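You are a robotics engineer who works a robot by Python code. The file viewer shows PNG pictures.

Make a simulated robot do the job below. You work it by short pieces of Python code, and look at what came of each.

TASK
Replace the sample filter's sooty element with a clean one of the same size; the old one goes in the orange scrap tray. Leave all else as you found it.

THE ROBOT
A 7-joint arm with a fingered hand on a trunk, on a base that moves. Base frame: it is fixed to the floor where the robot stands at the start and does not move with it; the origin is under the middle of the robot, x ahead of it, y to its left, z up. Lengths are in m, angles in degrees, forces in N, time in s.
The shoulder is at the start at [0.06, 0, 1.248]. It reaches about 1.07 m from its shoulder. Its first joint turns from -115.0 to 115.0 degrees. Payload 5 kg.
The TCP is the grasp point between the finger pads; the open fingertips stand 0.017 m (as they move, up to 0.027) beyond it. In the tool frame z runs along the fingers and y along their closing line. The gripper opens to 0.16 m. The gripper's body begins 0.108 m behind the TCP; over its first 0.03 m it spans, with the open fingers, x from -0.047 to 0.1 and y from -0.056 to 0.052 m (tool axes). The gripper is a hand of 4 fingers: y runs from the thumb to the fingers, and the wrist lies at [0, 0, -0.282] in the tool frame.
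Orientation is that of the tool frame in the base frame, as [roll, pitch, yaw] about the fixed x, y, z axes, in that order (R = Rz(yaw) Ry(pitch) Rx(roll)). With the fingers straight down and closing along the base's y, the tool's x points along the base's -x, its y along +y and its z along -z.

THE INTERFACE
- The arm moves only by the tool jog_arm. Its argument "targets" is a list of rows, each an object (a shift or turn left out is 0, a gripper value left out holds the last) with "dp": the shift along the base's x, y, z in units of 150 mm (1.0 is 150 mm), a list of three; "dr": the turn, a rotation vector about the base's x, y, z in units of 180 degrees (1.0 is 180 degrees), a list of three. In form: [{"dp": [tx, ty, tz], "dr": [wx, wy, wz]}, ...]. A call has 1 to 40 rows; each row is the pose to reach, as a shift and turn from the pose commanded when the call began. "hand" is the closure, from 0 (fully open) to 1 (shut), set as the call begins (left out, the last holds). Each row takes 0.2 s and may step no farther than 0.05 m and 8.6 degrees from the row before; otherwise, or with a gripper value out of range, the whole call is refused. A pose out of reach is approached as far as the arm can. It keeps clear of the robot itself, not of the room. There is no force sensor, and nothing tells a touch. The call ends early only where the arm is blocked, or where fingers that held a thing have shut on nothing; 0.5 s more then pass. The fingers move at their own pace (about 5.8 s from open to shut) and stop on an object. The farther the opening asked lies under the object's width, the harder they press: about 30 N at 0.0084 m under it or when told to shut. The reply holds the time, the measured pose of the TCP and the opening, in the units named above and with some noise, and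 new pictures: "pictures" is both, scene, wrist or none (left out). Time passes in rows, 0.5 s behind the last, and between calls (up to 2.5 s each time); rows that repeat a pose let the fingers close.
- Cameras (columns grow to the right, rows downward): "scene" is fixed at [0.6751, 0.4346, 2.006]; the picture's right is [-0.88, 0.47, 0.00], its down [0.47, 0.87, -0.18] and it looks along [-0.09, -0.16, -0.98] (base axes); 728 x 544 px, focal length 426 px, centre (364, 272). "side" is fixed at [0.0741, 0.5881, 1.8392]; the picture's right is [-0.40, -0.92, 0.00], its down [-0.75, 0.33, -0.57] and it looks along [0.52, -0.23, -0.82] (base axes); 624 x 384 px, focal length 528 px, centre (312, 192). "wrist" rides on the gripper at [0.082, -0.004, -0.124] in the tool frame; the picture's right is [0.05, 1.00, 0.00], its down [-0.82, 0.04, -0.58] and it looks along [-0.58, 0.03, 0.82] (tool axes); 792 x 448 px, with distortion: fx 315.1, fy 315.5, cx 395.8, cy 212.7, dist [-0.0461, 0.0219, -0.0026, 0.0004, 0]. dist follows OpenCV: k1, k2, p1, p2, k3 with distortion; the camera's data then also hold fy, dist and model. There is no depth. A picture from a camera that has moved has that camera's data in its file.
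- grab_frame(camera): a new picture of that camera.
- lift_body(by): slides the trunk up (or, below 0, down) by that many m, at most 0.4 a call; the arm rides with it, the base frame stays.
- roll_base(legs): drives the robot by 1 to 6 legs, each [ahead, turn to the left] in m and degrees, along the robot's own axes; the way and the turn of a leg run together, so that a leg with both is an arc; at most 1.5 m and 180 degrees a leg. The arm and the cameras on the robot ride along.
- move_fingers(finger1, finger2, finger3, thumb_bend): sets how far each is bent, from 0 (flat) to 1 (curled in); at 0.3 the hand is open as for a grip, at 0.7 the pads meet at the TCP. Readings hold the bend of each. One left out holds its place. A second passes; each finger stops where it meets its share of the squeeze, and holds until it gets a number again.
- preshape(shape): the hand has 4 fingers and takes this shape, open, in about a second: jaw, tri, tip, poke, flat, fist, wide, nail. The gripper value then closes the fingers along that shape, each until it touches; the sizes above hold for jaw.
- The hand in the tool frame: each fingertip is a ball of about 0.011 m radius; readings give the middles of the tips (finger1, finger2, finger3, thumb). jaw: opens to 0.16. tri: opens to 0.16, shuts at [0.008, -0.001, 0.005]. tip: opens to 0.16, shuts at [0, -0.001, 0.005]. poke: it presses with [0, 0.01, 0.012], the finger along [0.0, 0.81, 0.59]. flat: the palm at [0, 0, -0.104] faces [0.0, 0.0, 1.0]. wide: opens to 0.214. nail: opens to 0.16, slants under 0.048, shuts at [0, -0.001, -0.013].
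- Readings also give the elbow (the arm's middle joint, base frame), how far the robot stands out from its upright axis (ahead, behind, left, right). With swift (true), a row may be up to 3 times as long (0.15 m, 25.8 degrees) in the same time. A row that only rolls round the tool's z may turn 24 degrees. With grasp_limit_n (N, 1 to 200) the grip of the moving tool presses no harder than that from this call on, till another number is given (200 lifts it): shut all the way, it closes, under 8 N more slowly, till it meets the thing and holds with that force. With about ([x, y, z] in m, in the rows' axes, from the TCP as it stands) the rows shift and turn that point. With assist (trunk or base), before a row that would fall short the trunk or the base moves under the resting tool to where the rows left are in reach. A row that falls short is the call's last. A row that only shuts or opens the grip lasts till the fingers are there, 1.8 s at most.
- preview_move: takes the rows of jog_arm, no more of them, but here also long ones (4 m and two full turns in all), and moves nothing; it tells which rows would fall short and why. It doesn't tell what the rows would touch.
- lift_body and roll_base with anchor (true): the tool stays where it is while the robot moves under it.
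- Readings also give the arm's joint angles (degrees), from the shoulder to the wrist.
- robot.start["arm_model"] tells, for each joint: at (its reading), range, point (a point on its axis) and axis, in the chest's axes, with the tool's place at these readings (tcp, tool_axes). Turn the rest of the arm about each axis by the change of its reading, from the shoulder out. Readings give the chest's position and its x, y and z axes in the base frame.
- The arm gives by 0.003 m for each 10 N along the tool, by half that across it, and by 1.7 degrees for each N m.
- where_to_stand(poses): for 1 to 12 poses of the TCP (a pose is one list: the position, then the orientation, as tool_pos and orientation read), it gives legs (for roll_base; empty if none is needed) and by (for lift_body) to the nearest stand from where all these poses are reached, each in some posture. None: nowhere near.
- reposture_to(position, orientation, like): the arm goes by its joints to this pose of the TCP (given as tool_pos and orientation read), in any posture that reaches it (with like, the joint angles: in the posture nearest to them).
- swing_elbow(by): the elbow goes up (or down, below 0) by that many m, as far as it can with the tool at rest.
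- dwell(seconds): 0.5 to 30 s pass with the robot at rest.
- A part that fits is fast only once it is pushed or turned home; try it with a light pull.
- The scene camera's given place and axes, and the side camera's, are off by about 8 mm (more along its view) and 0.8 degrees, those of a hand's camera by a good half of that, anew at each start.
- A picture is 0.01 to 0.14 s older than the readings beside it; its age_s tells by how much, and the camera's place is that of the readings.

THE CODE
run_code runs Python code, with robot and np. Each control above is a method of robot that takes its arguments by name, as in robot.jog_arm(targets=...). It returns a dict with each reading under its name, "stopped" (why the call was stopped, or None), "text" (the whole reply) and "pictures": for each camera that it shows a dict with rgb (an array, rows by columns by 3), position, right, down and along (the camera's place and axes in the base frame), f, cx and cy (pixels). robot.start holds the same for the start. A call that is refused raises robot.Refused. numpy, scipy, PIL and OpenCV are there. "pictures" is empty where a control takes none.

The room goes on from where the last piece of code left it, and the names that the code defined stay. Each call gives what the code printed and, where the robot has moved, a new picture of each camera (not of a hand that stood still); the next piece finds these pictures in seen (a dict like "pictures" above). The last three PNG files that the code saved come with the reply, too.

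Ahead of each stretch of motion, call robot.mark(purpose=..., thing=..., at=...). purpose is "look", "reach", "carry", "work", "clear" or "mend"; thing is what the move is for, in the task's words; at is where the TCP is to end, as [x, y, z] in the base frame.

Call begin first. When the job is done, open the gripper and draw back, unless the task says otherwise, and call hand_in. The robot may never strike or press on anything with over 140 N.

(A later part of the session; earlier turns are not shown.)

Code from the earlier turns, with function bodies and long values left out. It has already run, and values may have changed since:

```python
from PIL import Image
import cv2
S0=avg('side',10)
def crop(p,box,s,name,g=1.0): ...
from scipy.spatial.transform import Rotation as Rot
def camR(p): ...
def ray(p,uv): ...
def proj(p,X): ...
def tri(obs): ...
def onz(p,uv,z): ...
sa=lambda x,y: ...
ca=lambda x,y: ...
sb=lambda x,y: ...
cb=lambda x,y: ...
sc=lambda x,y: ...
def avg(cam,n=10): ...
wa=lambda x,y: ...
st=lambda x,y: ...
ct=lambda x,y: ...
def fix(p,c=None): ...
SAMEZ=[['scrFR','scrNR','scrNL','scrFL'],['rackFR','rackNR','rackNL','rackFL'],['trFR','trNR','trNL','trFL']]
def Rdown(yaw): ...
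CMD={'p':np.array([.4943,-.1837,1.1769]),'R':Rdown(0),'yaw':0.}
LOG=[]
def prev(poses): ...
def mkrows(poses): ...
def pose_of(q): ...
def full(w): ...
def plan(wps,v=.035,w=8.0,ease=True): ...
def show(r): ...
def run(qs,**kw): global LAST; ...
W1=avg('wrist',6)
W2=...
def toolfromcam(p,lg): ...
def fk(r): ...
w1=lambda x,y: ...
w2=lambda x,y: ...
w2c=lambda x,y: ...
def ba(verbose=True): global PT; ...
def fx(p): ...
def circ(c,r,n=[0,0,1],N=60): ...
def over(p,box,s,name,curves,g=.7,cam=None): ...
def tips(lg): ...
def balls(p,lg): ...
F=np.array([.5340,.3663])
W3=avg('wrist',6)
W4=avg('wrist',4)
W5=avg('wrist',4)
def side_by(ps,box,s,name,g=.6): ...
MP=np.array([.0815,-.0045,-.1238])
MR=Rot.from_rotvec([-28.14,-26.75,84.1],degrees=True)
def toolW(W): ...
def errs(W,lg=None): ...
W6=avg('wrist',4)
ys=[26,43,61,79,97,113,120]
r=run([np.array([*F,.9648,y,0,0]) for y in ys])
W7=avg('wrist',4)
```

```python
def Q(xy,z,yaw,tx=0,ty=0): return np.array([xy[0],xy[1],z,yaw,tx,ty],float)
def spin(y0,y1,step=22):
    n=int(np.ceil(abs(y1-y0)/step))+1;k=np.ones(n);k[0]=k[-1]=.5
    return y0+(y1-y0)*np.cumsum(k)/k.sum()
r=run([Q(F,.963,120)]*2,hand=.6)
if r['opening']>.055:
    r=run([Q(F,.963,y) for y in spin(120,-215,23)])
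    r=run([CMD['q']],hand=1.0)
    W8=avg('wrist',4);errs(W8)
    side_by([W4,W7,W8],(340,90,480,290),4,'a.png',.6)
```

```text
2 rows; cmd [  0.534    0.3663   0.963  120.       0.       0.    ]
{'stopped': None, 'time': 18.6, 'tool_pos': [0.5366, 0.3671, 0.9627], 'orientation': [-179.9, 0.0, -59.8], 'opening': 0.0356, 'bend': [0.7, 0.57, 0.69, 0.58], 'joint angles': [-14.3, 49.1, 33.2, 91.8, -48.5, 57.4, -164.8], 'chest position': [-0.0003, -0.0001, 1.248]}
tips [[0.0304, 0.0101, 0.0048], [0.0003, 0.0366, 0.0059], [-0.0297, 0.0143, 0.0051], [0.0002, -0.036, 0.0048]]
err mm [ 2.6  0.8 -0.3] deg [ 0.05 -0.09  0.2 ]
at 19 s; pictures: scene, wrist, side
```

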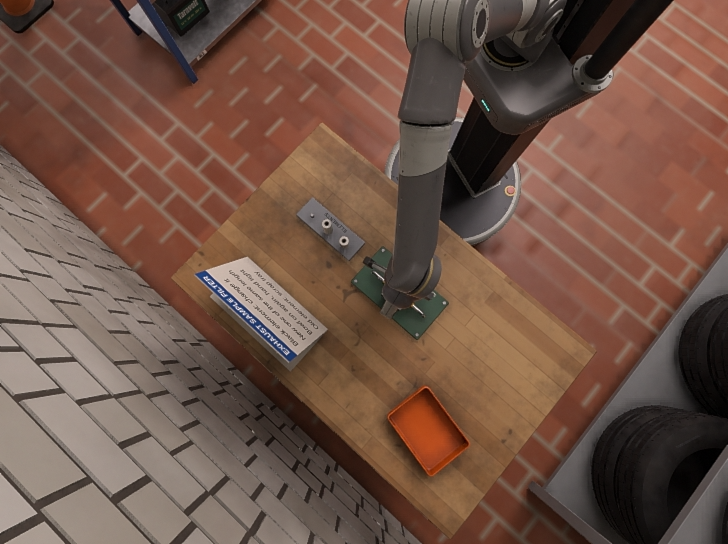

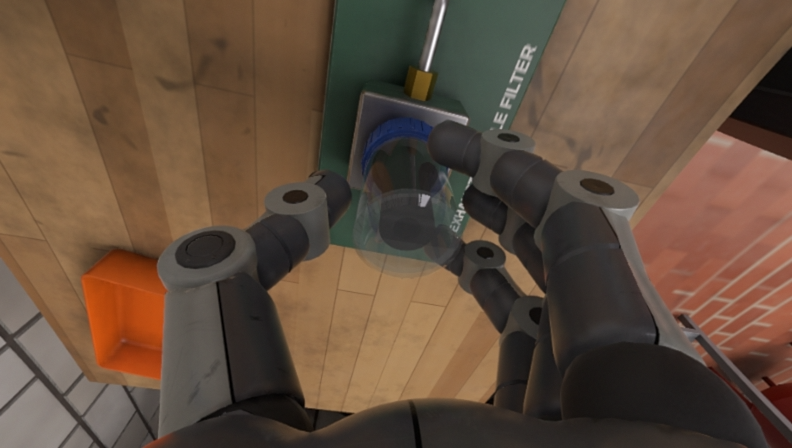

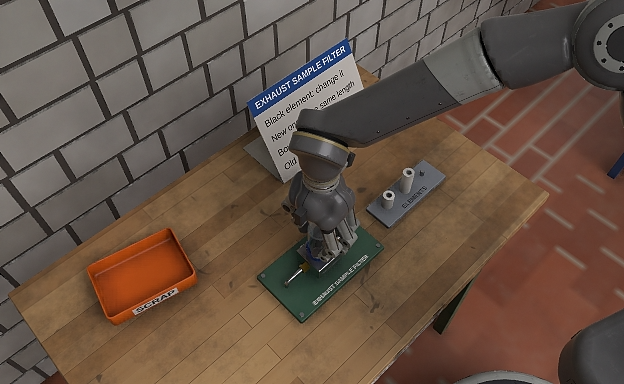

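```python
r=run([Q(F,.963,y) for y in spin(120,-215,23)],hand=.58)
if not r['stopped']:
    r=run([CMD['q']],hand=1.0)
    W8=avg('wrist',4);errs(W8)
    side_by([W4,W7,W8],(340,90,480,290),4,'a.png',.6)
```

```text
16 rows; cmd [   0.534     0.3663    0.963  -215.        0.        0.    ]
{'stopped': None, 'time': 22.4, 'tool_pos': [0.5342, 0.3662, 0.9617], 'orientation': [-179.9, 0.1, -35.2], 'opening': 0.0665, 'bend': [0.53, 0.53, 0.53, 0.53], 'joint angles': [-67.2, 53.0, -43.0, 91.9, 26.6, 61.8, 116.8], 'chest position': [0.0004, -0.0007, 1.2498]}
tips [[0.0297, 0.0451, 0.007], [0.0001, 0.0438, 0.0072], [-0.0301, 0.044, 0.0069], [0.0001, -0.0453, 0.0039]]
err mm [ 0.2 -0.1 -1.3] deg [ 0.14  0.02 -0.2 ]
1 rows; cmd [   0.534     0.3663    0.963  -215.        0.        0.    ]
{'stopped': None, 'time': 26.0, 'tool_pos': [0.5351, 0.3667, 0.9626], 'orientation': [-180.0, 0.1, -35.0], 'opening': 0.0262, 'bend': [0.71, 0.59, 0.71, 0.6], 'joint angles': [-67.2, 53.1, -42.9, 91.8, 26.5, 61.9, 116.7], 'chest position': [0.0008, -0.0005, 1.2498]}
tips [[0.0306, 0.0082, 0.0043], [0.0006, 0.0321, 0.0056], [-0.0301, 0.0067, 0.0059], [-0.0004, -0.032, 0.0042]]
err mm [ 1.1  0.4 -0.4] deg [ 0.06  0.08 -0.  ]
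cam [-0.5  0.7 -0.2] [-0.02  0.    0.11] fk [ 0.7  0.1 -0.7] [0.04 0.1  0.11] read [ 1.1  0.4 -0.4]
at 26 s; pictures: scene, wrist, side, a.png
```

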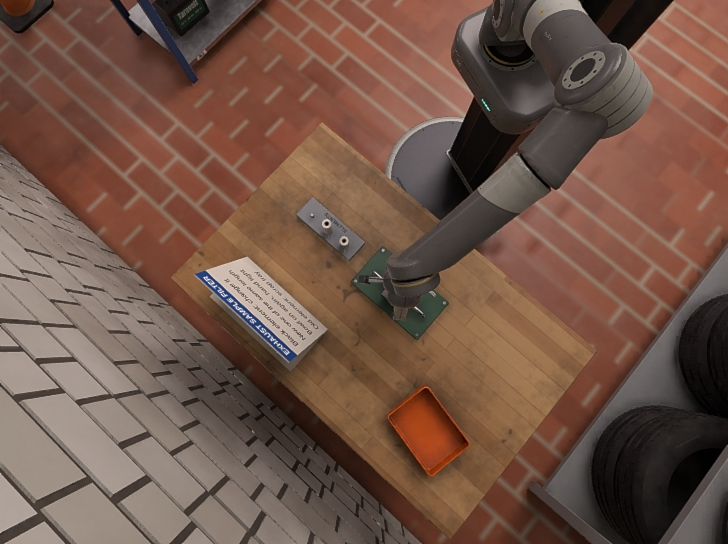

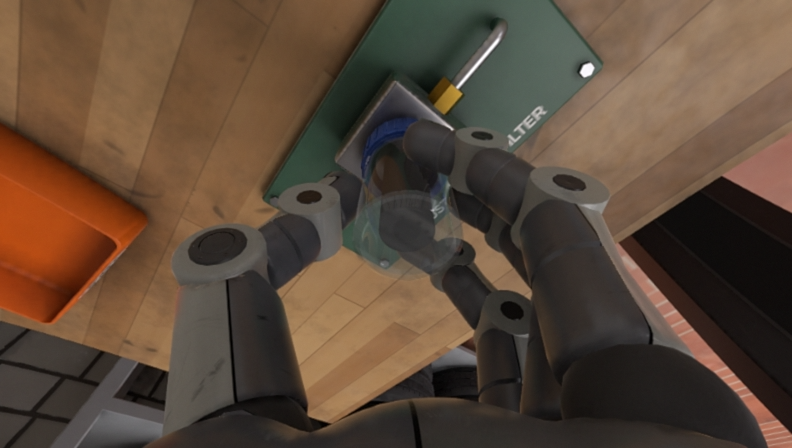

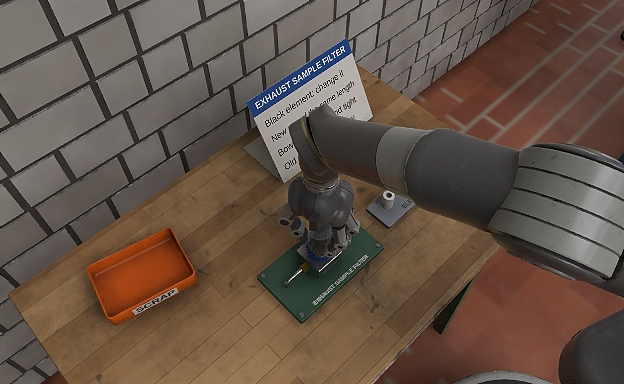

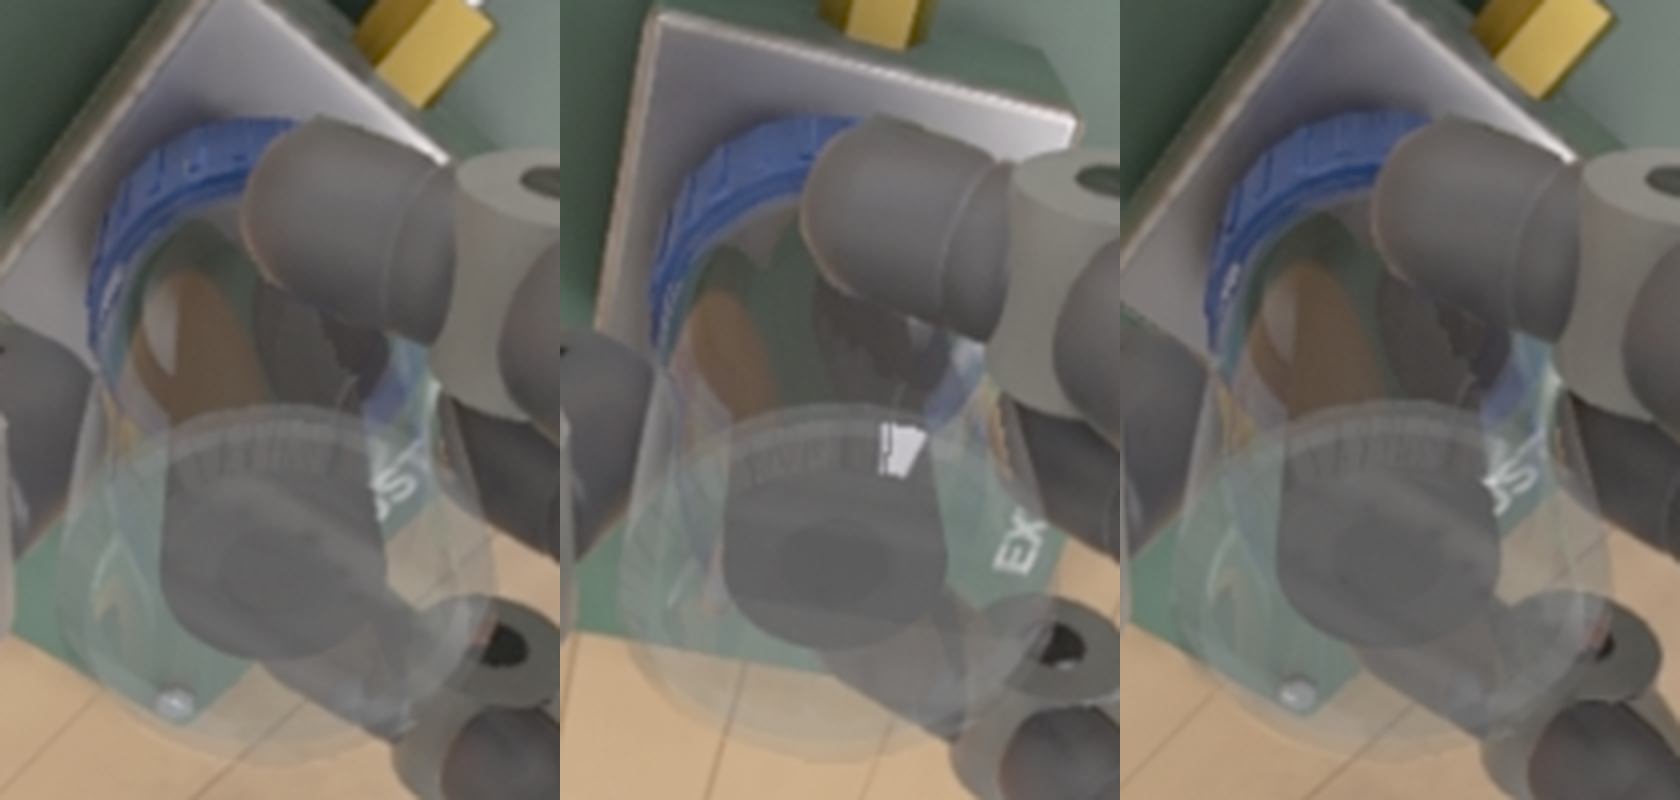

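```python
def zerr(W):
    lg=LOG[-1];z=lg[0][2];return np.mean([toolW(W)[0][2]-z,fk(lg[1])[0][2]-z,lg[1]['tool_pos'][2]-z])*1000
WS=[]
for y1 in (-100,10,118):
    y0=CMD['q'][3]
    r=run([Q(F,.963+min(.0025,(y+215)*.00005)+.002*(y+215)/360,y) for y in spin(y0,y1,19)])
    W=avg('wrist',4);errs(W);WS.append(W);print('zerr',zerr(W))
    if r['stopped'] or zerr(W)>-1.6: break
side_by([W8]+WS,(340,90,480,290),3,'a.png',.6)
```

```text
8 rows; cmd [   0.534     0.3663    0.9661 -100.        0.        0.    ]
{'stopped': None, 'time': 28.0, 'tool_pos': [0.5325, 0.3662, 0.9626], 'orientation': [179.8, 0.1, 80.2], 'opening': 0.0256, 'bend': [0.71, 0.59, 0.71, 0.6], 'joint angles': [-47.7, 44.6, -13.7, 92.4, 0.0, 51.8, 24.2], 'chest position': [0.0007, -0.0002, 1.2498]}
tips [[0.0299, 0.0069, 0.0056], [0.0006, 0.0321, 0.0056], [-0.0303, 0.006, 0.0063], [-0.0004, -0.032, 0.0042]]
err mm [-1.5 -0.1 -3.5] deg [-0.13 -0.18  0.2 ]
cam [-1.1  1.1 -4. ] [ 0.11 -0.12  0.2 ] fk [-0.7 -0.6 -2.6] [ 0.03 -0.18  0.21] read [-1.5 -0.1 -3.5]
zerr -3.374652438638844
7 rows; cmd [ 0.534   0.3663  0.9667 10.      0.      0.    ]
{'stopped': None, 'time': 29.7, 'tool_pos': [0.5352, 0.3654, 0.9625], 'orientation': [179.9, 0.0, -170.0], 'opening': 0.0251, 'bend': [0.71, 0.59, 0.71, 0.6], 'joint angles': [-29.2, 44.3, 11.6, 92.3, -25.1, 51.8, -68.0], 'chest position': [0.0008, 0.0007, 1.2484]}
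tips [[0.0299, 0.0069, 0.0056], [0.0002, 0.0329, 0.0075], [-0.0303, 0.006, 0.0063], [-0.0004, -0.031, 0.0041]]
err mm [ 1.2 -0.9 -4.2] deg [ 0.1   0.02 -0.  ]
cam [ 0.3 -0.3 -4.7] [0.1  0.06 0.18] fk [ 0.1 -0.6 -3.4] [ 0.12 -0.01  0.12] read [ 1.2 -0.9 -4.2]
zerr -4.118375141043666
7 rows; cmd [  0.534    0.3663   0.9673 118.       0.       0.    ]
{'stopped': None, 'time': 31.5, 'tool_pos': [0.5353, 0.3666, 0.964], 'orientation': [179.9, -0.1, -61.8], 'opening': 0.025, 'bend': [0.71, 0.59, 0.71, 0.6], 'joint angles': [-14.3, 49.0, 33.3, 91.7, -48.6, 57.9, -163.0], 'chest position': [0.0018, 0.0013, 1.2485]}
tips [[0.0299, 0.0069, 0.0056], [0.0002, 0.0329, 0.0075], [-0.0303, 0.006, 0.0063], [-0.0001, -0.0312, 0.004]]
err mm [ 1.3  0.3 -3.3] deg [-0.14  0.04  0.2 ]
cam [-0.2  1.2 -2.3] [-0.26  0.11  0.31] fk [ 2.4  1.  -2.8] [-0.18  0.03  0.15] read [ 1.3  0.3 -3.3]
zerr -2.7973714093224946
at 31 s; pictures: scene, wrist, side, a.png
```

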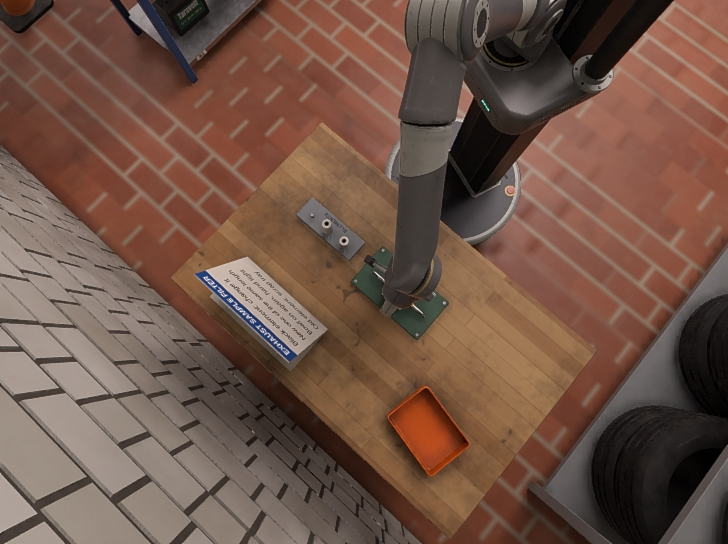

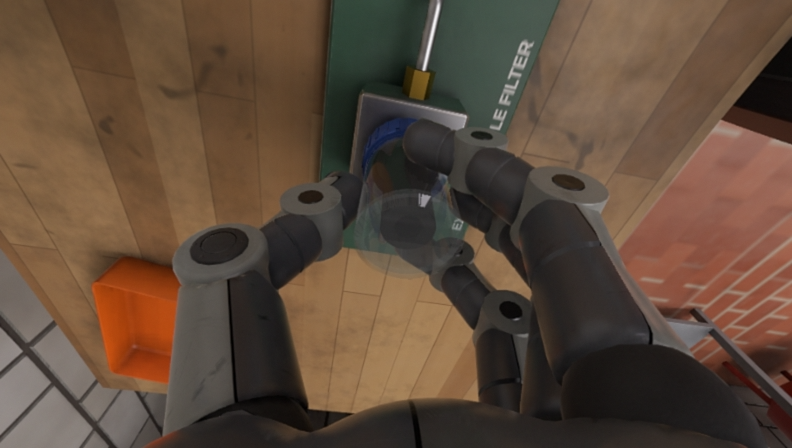

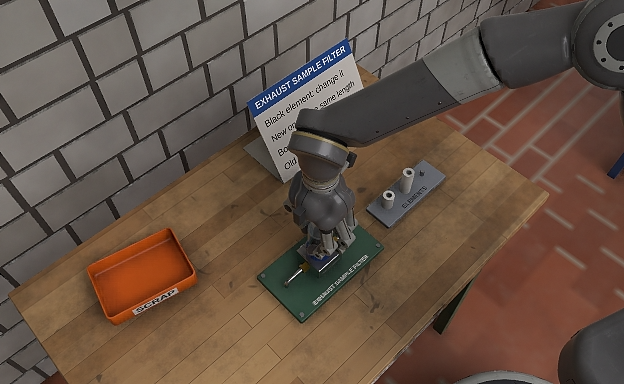

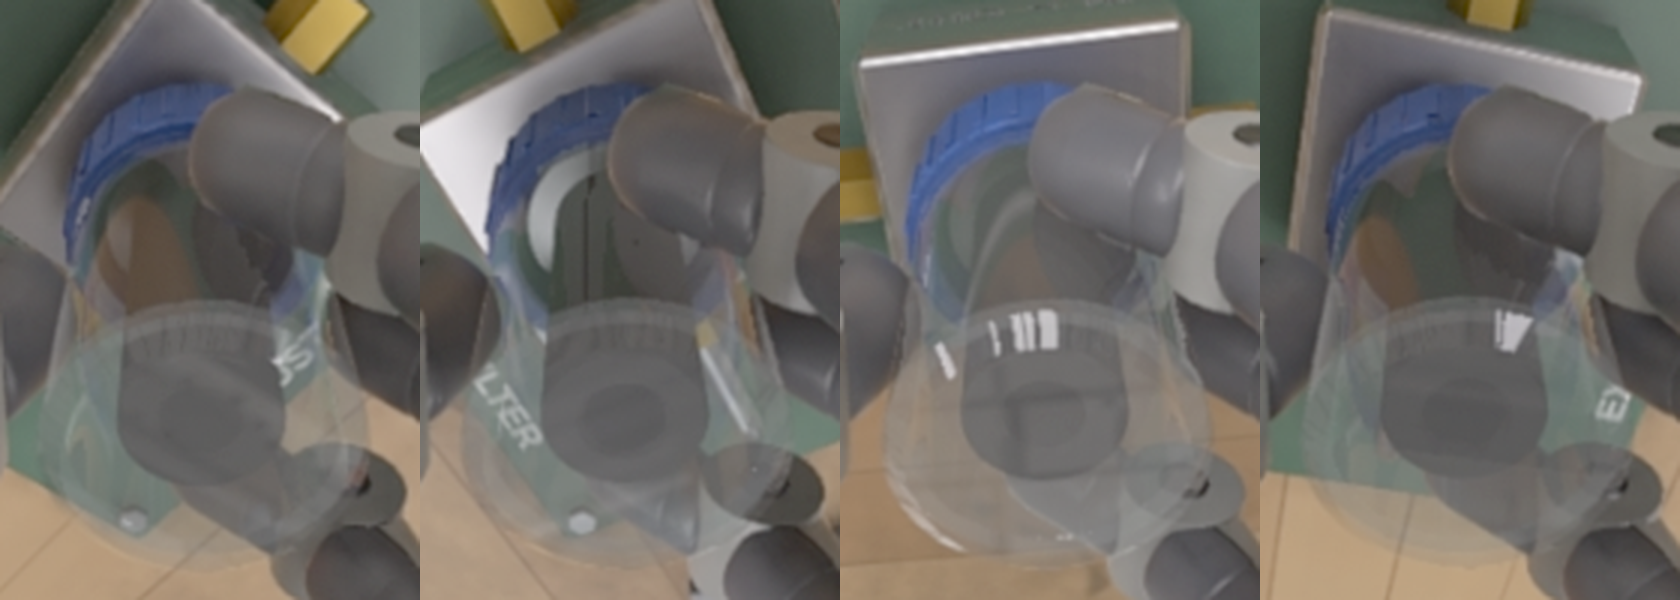

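```python
r=run([Q(F,.965,118)]*4,hand=.58)
if r['fingertips'][1][1]>.037:
    r=run([Q(F,.965,y) for y in spin(118,-215,23)])
    r=run([CMD['q']],hand=1.0)
    W9=avg('wrist',4);errs(W9)
    WS2=[]
    for y1 in (-100,10,118):
        y0=CMD['q'][3]
        r=run([Q(F,.965+min(.0025,(y+215)*.00005)+.002*(y+215)/360,y) for y in spin(y0,y1,19)])
        W=avg('wrist',4);errs(W);WS2.append(W);print('zerr',zerr(W))
        if r['stopped'] or zerr(W)>-1.8: break
    side_by([W9]+WS2,(340,90,480,290),3,'a.png',.6)
```

```text
4 rows; cmd [  0.534    0.3663   0.965  118.       0.       0.    ]
{'stopped': None, 'time': 32.7, 'tool_pos': [0.5334, 0.366, 0.9649], 'orientation': [180.0, -0.2, -61.8], 'opening': 0.0724, 'bend': [0.52, 0.5, 0.53, 0.52], 'joint angles': [-14.4, 48.8, 33.3, 92.0, -48.6, 57.7, -162.7], 'chest position': [0.0001, -0.0001, 1.249]}
tips [[0.0307, 0.0459, 0.006], [-0.0001, 0.0486, 0.0065], [-0.0304, 0.0436, 0.0054], [0.0002, -0.0488, 0.0036]]
err mm [-0.6 -0.3 -0.1] deg [-0.18 -0.09  0.2 ]
16 rows; cmd [   0.534     0.3663    0.965  -215.        0.        0.    ]
{'stopped': None, 'time': 36.8, 'tool_pos': [0.535, 0.3669, 0.9655], 'orientation': [180.0, 0.0, -35.0], 'opening': 0.0677, 'bend': [0.53, 0.53, 0.53, 0.53], 'joint angles': [-66.9, 52.4, -42.4, 91.8, 25.3, 61.9, 117.7], 'chest position': [-0.0002, 0.0002, 1.2476]}
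tips [[0.0304, 0.0441, 0.0072], [-0.0002, 0.0442, 0.0058], [-0.0304, 0.0436, 0.0054], [-0.0001, -0.0465, 0.0039]]
err mm [1.  0.6 0.5] deg [0. 0. 0.]
1 rows; cmd [   0.534     0.3663    0.965  -215.        0.        0.    ]
{'stopped': None, 'time': 40.1, 'tool_pos': [0.5347, 0.3668, 0.9635], 'orientation': [179.9, -0.1, -35.0], 'opening': 0.0269, 'bend': [0.72, 0.59, 0.71, 0.6], 'joint angles': [-66.8, 52.6, -42.4, 91.6, 25.2, 62.0, 117.8], 'chest position': [-0.0001, 0.0005, 1.2476]}
tips [[0.0294, 0.0062, 0.0049], [0.0003, 0.0317, 0.0057], [-0.03, 0.0084, 0.0067], [0.0, -0.0322, 0.0029]]
err mm [ 0.7  0.5 -1.5] deg [-0.14 -0.02 -0.  ]
cam [ 0.3  0.8 -0.5] [-0.23  0.01 -0.09] fk [ 1.  -0.1 -1.4] [-0.25  0.05 -0.24] read [ 0.7  0.5 -1.5]
8 rows; cmd [   0.534     0.3663    0.9681 -100.        0.        0.    ]
{'stopped': None, 'time': 42.3, 'tool_pos': [0.5335, 0.3675, 0.964], 'orientation': [179.9, 0.3, 80.3], 'opening': 0.0256, 'bend': [0.72, 0.59, 0.71, 0.6], 'joint angles': [-48.1, 44.5, -14.2, 92.1, -0.2, 52.6, 23.9], 'chest position': [-0.0001, 0.0006, 1.2478]}
tips [[0.0296, 0.0048, 0.0049], [0.0003, 0.0317, 0.0057], [-0.03, 0.0084, 0.0067], [0.0004, -0.0314, 0.0038]]
err mm [-0.5  1.2 -4.1] deg [-0.31 -0.05  0.3 ]
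cam [ 0.7  0.7 -3.3] [-0.17 -0.14  0.4 ] fk [-1.1  0.3 -3.2] [-0.23 -0.14  0.35] read [-0.5  1.2 -4.1]
zerr -3.561591423817364
7 rows; cmd [ 0.534   0.3663  0.9687 10.      0.      0.    ]
{'stopped': None, 'time': 44.2, 'tool_pos': [0.5341, 0.3659, 0.9656], 'orientation': [-180.0, -0.1, -169.6], 'opening': 0.0256, 'bend': [0.72, 0.59, 0.71, 0.6], 'joint angles': [-29.2, 44.2, 11.6, 92.0, -25.2, 52.5, -68.5], 'chest position': [0.0001, 0.0003, 1.2481]}
tips [[0.0292, 0.0059, 0.0044], [0.0003, 0.0317, 0.0057], [-0.0299, 0.0064, 0.0069], [0.0004, -0.0314, 0.0038]]
err mm [ 0.1 -0.4 -3.1] deg [-0.02  0.1   0.4 ]
cam [-0.1  0.2 -2.6] [0.01 0.03 0.44] fk [-0.  -1.  -2.9] [-0.02  0.11  0.31] read [ 0.1 -0.4 -3.1]
zerr -2.8934610234388294
7 rows; cmd [  0.534    0.3663   0.9693 118.       0.       0.    ]
{'stopped': None, 'time': 46.0, 'tool_pos': [0.5354, 0.3664, 0.9662], 'orientation': [179.6, 0.1, -61.8], 'opening': 0.0256, 'bend': [0.72, 0.59, 0.71, 0.6], 'joint angles': [-14.1, 48.9, 33.5, 91.7, -48.4, 58.2, -163.5], 'chest position': [0.0013, 0.0005, 1.2478]}
tips [[0.0298, 0.0056, 0.0065], [0.0003, 0.0317, 0.0057], [-0.0299, 0.0064, 0.0069], [0.0004, -0.0314, 0.0038]]
err mm [ 1.4  0.1 -3.1] deg [-0.1  0.4  0.2]
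cam [-0.1  0.1 -2.9] [-0.1   0.25  0.35] fk [ 1.1 -0.1 -3.7] [-0.1   0.29  0.29] read [ 1.4  0.1 -3.1]
zerr -3.2517032741179084
at 46 s; pictures: scene, wrist, side, a.png
```

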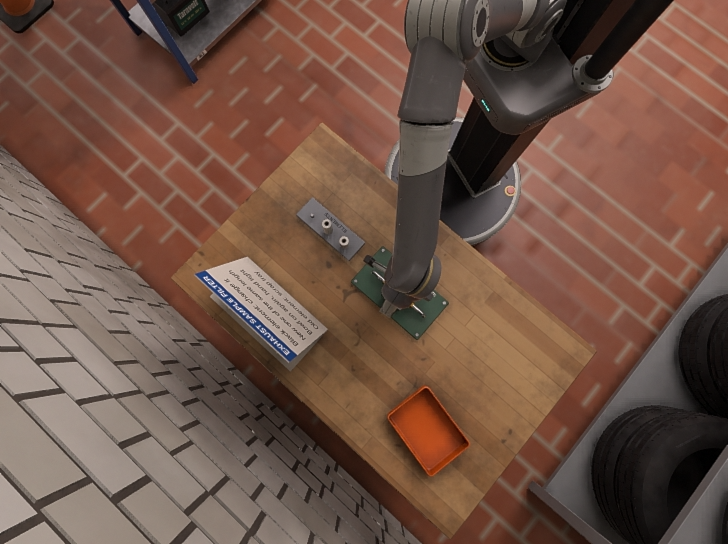

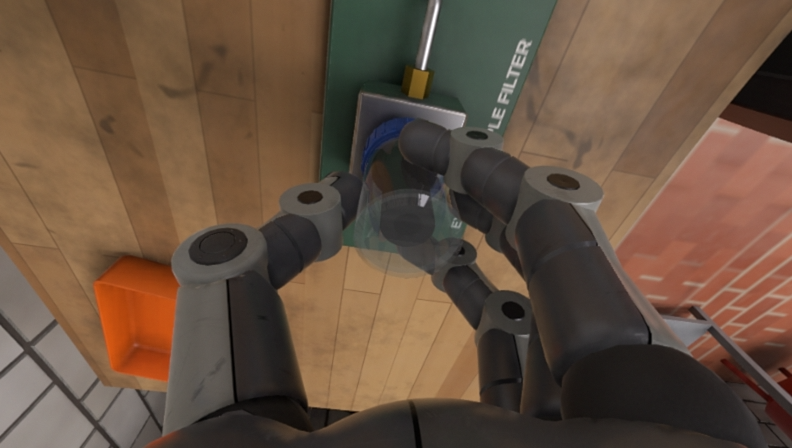

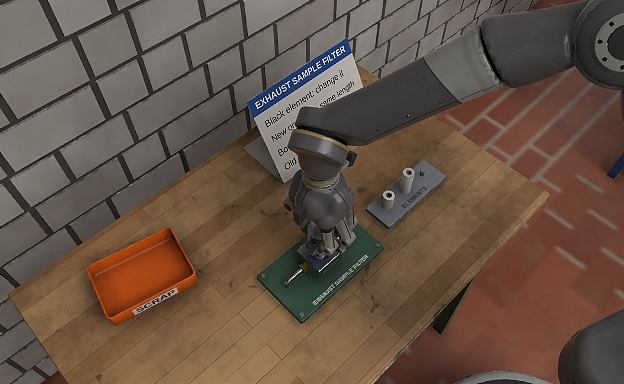

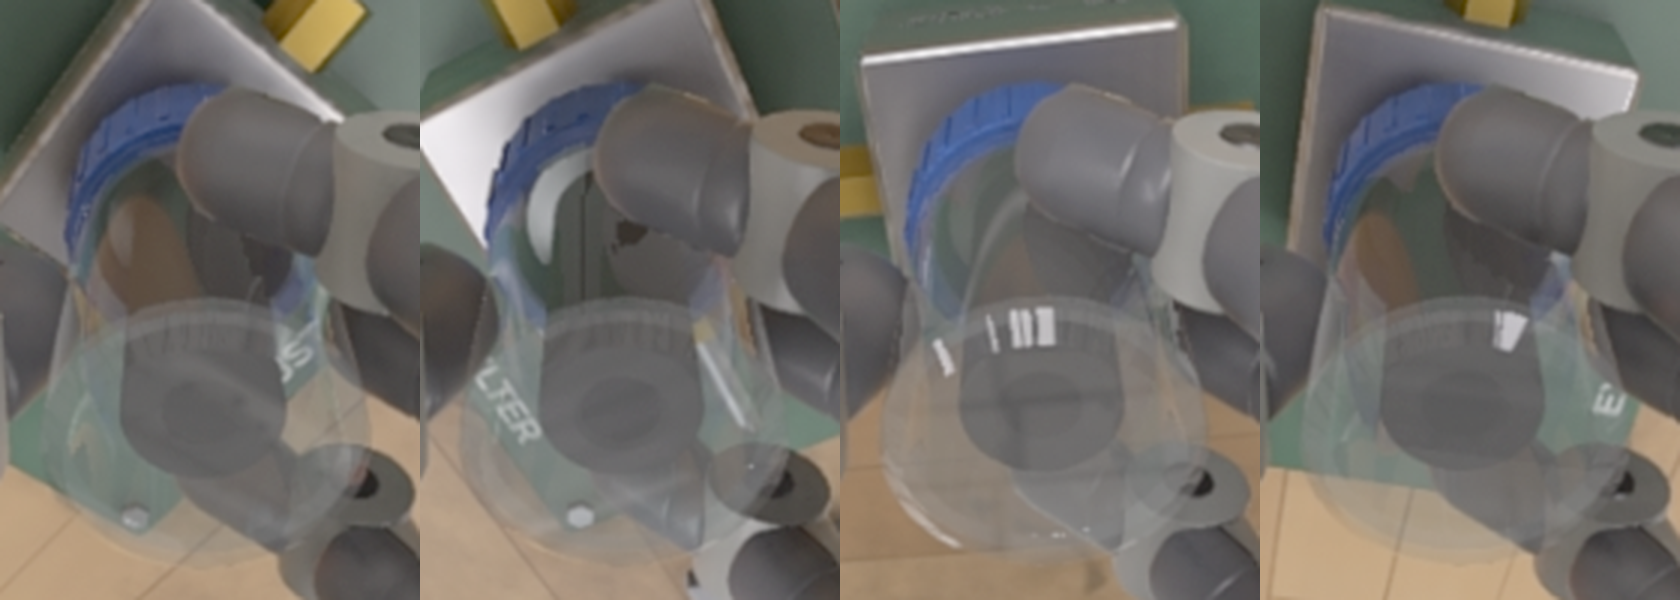

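```python
def stroke(z):
    r=run([Q(F,z,118)]*4,hand=.58)
    assert r['fingertips'][1][1]>.037
    r=run([Q(F,z,y) for y in spin(118,-215,23)]); assert not r['stopped']
    r=run([CMD['q']],hand=1.0)
    L=[avg('wrist',4)];errs(L[0])
    for y1 in (-100,10,118):
        y0=CMD['q'][3]
        r=run([Q(F,z+min(.0025,(y+215)*.00005)+.002*(y+215)/360,y) for y in spin(y0,y1,19)])
        W=avg('wrist',4);errs(W);L.append(W);print('zerr',zerr(W))
        if r['stopped'] or zerr(W)>-1.8: break
    side_by(L,(340,90,480,290),3,'a.png',.6);return L
WS3=stroke(.9667)
```

```text
4 rows; cmd [  0.534    0.3663   0.9667 118.       0.       0.    ]
{'stopped': None, 'time': 47.2, 'tool_pos': [0.5334, 0.3669, 0.9662], 'orientation': [179.9, 0.3, -62.1], 'opening': 0.0741, 'bend': [0.51, 0.5, 0.53, 0.52], 'joint angles': [-14.1, 48.7, 33.5, 91.9, -48.2, 57.9, -163.1], 'chest position': [-0.0002, 0.0005, 1.2479]}
tips [[0.0303, 0.0485, 0.0056], [0.0008, 0.0494, 0.0061], [-0.0303, 0.0447, 0.0064], [0.0001, -0.0498, 0.0042]]
err mm [-0.6  0.6 -0.5] deg [ 0.22  0.23 -0.1 ]
16 rows; cmd [   0.534     0.3663    0.9667 -215.        0.        0.    ]
{'stopped': None, 'time': 50.9, 'tool_pos': [0.5336, 0.3667, 0.966], 'orientation': [179.8, 0.1, -35.6], 'opening': 0.0684, 'bend': [0.53, 0.53, 0.53, 0.53], 'joint angles': [-67.2, 52.6, -43.0, 91.7, 25.6, 62.6, 117.5], 'chest position': [-0.0003, 0.0005, 1.2478]}
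tips [[0.0303, 0.0439, 0.006], [0.0002, 0.0446, 0.0056], [-0.0299, 0.0452, 0.007], [-0.0001, -0.0469, 0.0041]]
err mm [-0.4  0.4 -0.7] deg [-0.11  0.2  -0.6 ]
1 rows; cmd [   0.534     0.3663    0.9667 -215.        0.        0.    ]
{'stopped': None, 'time': 54.4, 'tool_pos': [0.5357, 0.367, 0.9656], 'orientation': [179.6, 0.1, -35.1], 'opening': 0.0263, 'bend': [0.72, 0.59, 0.71, 0.6], 'joint angles': [-67.1, 52.7, -42.9, 91.4, 25.4, 62.8, 117.2], 'chest position': [0.0, 0.0007, 1.2478]}
tips [[0.0298, 0.0051, 0.0056], [-0.0008, 0.0317, 0.0064], [-0.0302, 0.0092, 0.0054], [-0.0001, -0.0327, 0.0044]]
err mm [ 1.7  0.7 -1.1] deg [-0.27  0.31 -0.1 ]
cam [ 0.4  0.7 -1. ] [-0.2   0.31  0.04] fk [ 0.2  1.5 -0.9] [-0.15  0.31 -0.07] read [ 1.7  0.7 -1.1]
8 rows; cmd [   0.534     0.3663    0.9698 -100.        0.        0.    ]
{'stopped': None, 'time': 56.4, 'tool_pos': [0.5344, 0.3665, 0.9666], 'orientation': [-180.0, 0.0, 80.4], 'opening': 0.0248, 'bend': [0.72, 0.59, 0.71, 0.6], 'joint angles': [-47.6, 44.3, -13.6, 92.0, -0.7, 52.8, 24.0], 'chest position': [-0.0002, 0.0008, 1.2478]}
tips [[0.0297, 0.0047, 0.0059], [-0.0008, 0.0317, 0.0064], [-0.0303, 0.0079, 0.006], [0.0, -0.0307, 0.0046]]
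err mm [ 0.4  0.2 -3.2] deg [0.  0.  0.4]
cam [-0.7 -0.5 -3.2] [-0.09 -0.03  0.44] fk [-1.   1.  -3.1] [-0.1  -0.04  0.45] read [ 0.4  0.2 -3.2]
zerr -3.1868067225649943
7 rows; cmd [ 0.534   0.3663  0.9704 10.      0.      0.    ]
{'stopped': None, 'time': 58.2, 'tool_pos': [0.5335, 0.366, 0.9671], 'orientation': [179.7, -0.1, -169.9], 'opening': 0.0248, 'bend': [0.72, 0.59, 0.71, 0.6], 'joint angles': [-28.6, 44.1, 12.2, 92.2, -25.5, 52.4, -68.2], 'chest position': [0.0, 0.0005, 1.2482]}
tips [[0.0297, 0.0047, 0.0059], [-0.0008, 0.0317, 0.0064], [-0.0303, 0.0079, 0.006], [0.0, -0.0307, 0.0046]]
err mm [-0.5 -0.3 -3.3] deg [0.28 0.15 0.1 ]
cam [-0.6  0.5 -3.2] [0.29 0.14 0.24] fk [-0.  -1.7 -3.9] [0.18 0.16 0.13] read [-0.5 -0.3 -3.3]
zerr -3.4983344946745896
7 rows; cmd [  0.534    0.3663   0.971  118.       0.       0.    ]
{'stopped': None, 'time': 60.0, 'tool_pos': [0.5338, 0.3672, 0.9666], 'orientation': [180.0, 0.0, -61.8], 'opening': 0.0247, 'bend': [0.72, 0.59, 0.71, 0.6], 'joint angles': [-14.8, 48.5, 32.5, 91.7, -47.4, 57.7, -163.7], 'chest position': [0.0009, -0.0005, 1.2491]}
tips [[0.0304, 0.0046, 0.0054], [-0.0008, 0.0317, 0.0064], [-0.0303, 0.0079, 0.006], [0.0, -0.0307, 0.0046]]
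err mm [-0.2  0.9 -4.4] deg [ 0.  -0.   0.2]
cam [ 1.1  1.1 -2.9] [-0.02  0.14  0.21] fk [ 1.6 -0.4 -3.2] [-0.02  0.06  0.13] read [-0.2  0.9 -4.4]
zerr -3.512918814181254
at 60 s; pictures: scene, wrist, side, a.png
```

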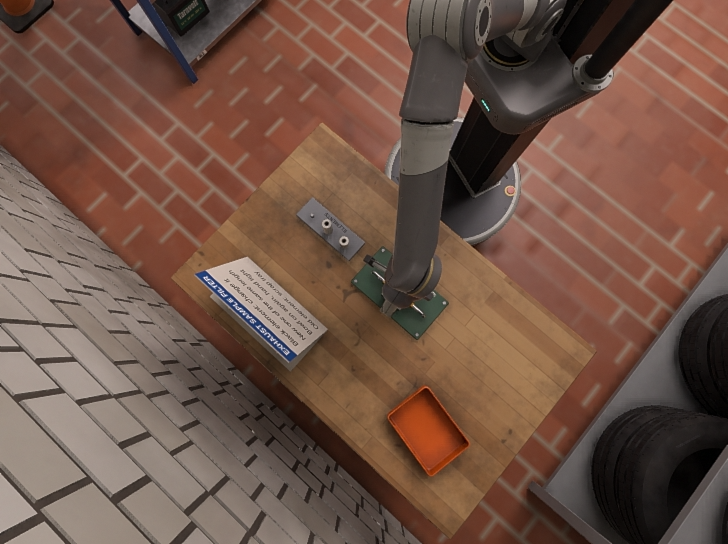

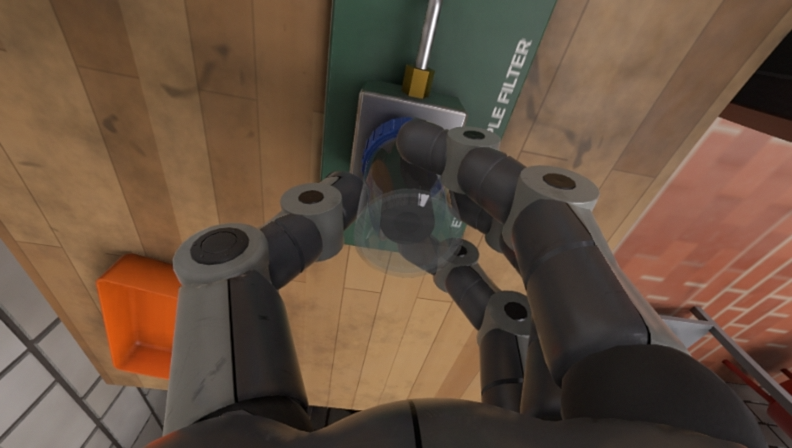

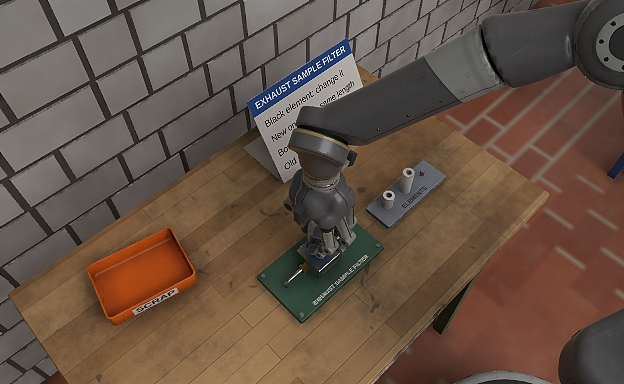

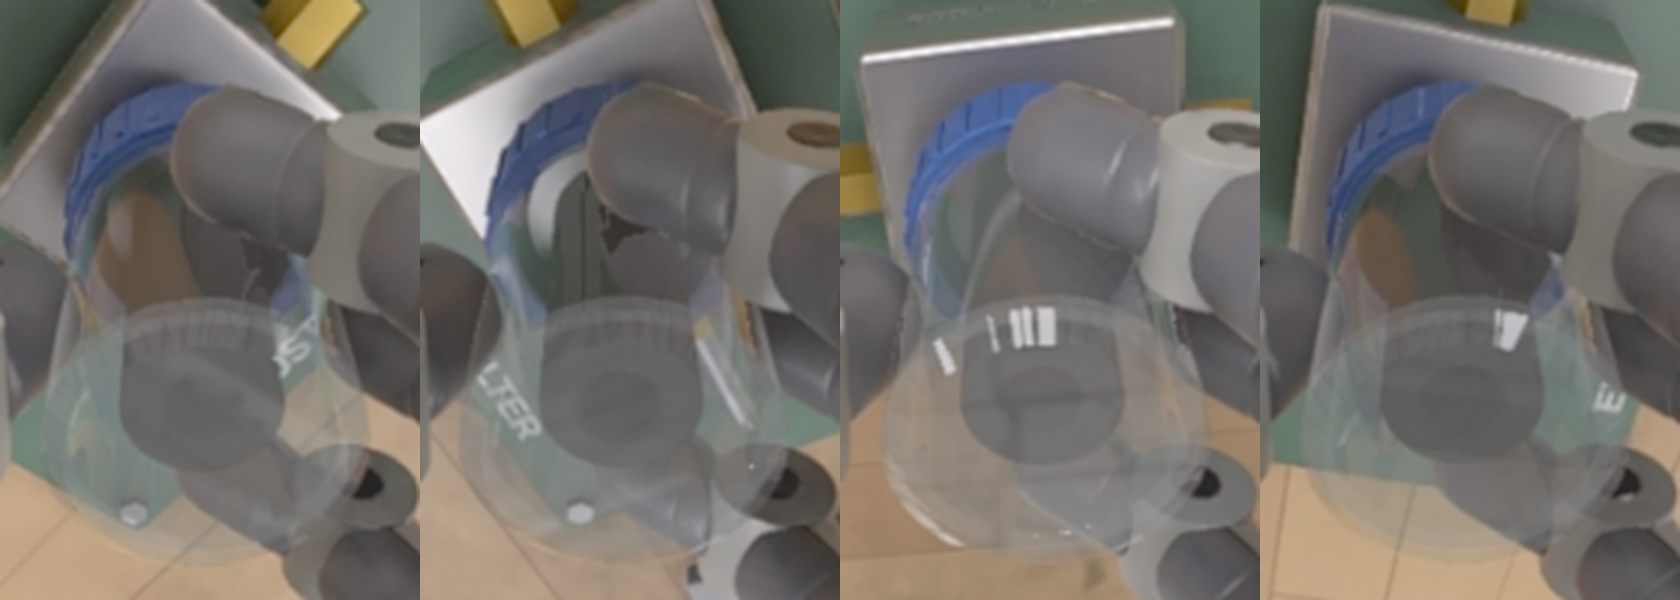

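```python
def enh(ps,box,s,name):
    ims=[]
    for p in ps:
        a=p['rgb'][box[1]:box[3],box[0]:box[2]].astype(float);lo,hi=np.percentile(a,[1,99]);a=np.clip((a-lo)/(hi-lo),0,1)*255
        ims.append(cv2.resize(a.astype(np.uint8),None,fx=s,fy=s,interpolation=cv2.INTER_CUBIC))
    Image.fromarray(np.hstack(ims)).save(name)
enh([W7,WS[2],WS2[2],WS3[3]],(375,180,435,290),7,'a.png')
enh([W4,W8,W9,WS3[0]],(375,180,435,290),7,'b.png')
S3=avg('side',8)
side_by([S0,S3],(295,235,345,280),16,'c.png')
for nm,L in [('118',[W7,WS[2],WS2[2],WS3[3]]),('10',[W6,WS[1],WS2[1],WS3[2]]),('-100',[W5,WS[0],WS2[0],WS3[1]]),('-215',[W4,W8,W9,WS3[0]])]:
    for W in L:
        a=W['rgb'][:,403:411].astype(float).mean(1);out=[]
        for sig,lo,hi in [(a[:,0],238,260),((a[:,0]-a[:,2])/a.sum(1),270,286),(a.mean(1),183,194)]:
            g=np.diff(sig);i=lo+np.argmax(g[lo:hi]);w=np.clip(g[i-1:i+2],0,None);out.append(round(i+1+(w[2]-w[0])/w.sum(),2))
        print(nm,out,round(out[1]-out[0],2))
```

```text
118 [np.float64(259.0), np.float64(279.7), np.float64(190.8)] 20.7
118 [np.float64(260.23), np.float64(275.0), np.float64(188.83)] 14.77
118 [np.float64(260.02), np.float64(274.01), np.float64(188.78)] 13.99
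118 [np.float64(260.02), np.float64(273.97), np.float64(188.57)] 13.95
10 [np.float64(253.19), np.float64(281.12), np.float64(194.8)] 27.93
10 [np.float64(250.24), np.float64(280.18), np.float64(193.71)] 29.94
10 [np.float64(247.13), np.float64(278.83), np.float64(192.66)] 31.7
10 [np.float64(245.01), np.float64(278.02), np.float64(192.63)] 33.01
-100 [np.float64(254.76), np.float64(276.04), np.float64(191.8)] 21.28
-100 [np.float64(251.13), np.float64(274.93), np.float64(189.27)] 23.8
-100 [np.float64(248.28), np.float64(277.99), np.float64(188.96)] 29.71
-100 [np.float64(245.96), np.float64(273.82), np.float64(188.72)] 27.86
-215 [np.float64(255.85), np.float64(280.78), np.float64(191.08)] 24.93
-215 [np.float64(260.18), np.float64(279.88), np.float64(189.99)] 19.7
-215 [np.float64(260.09), np.float64(278.84), np.float64(189.29)] 18.75
-215 [np.float64(260.12), np.float64(278.01), np.float64(189.26)] 17.89
at 60 s; pictures: a.png, b.png, c.png
```

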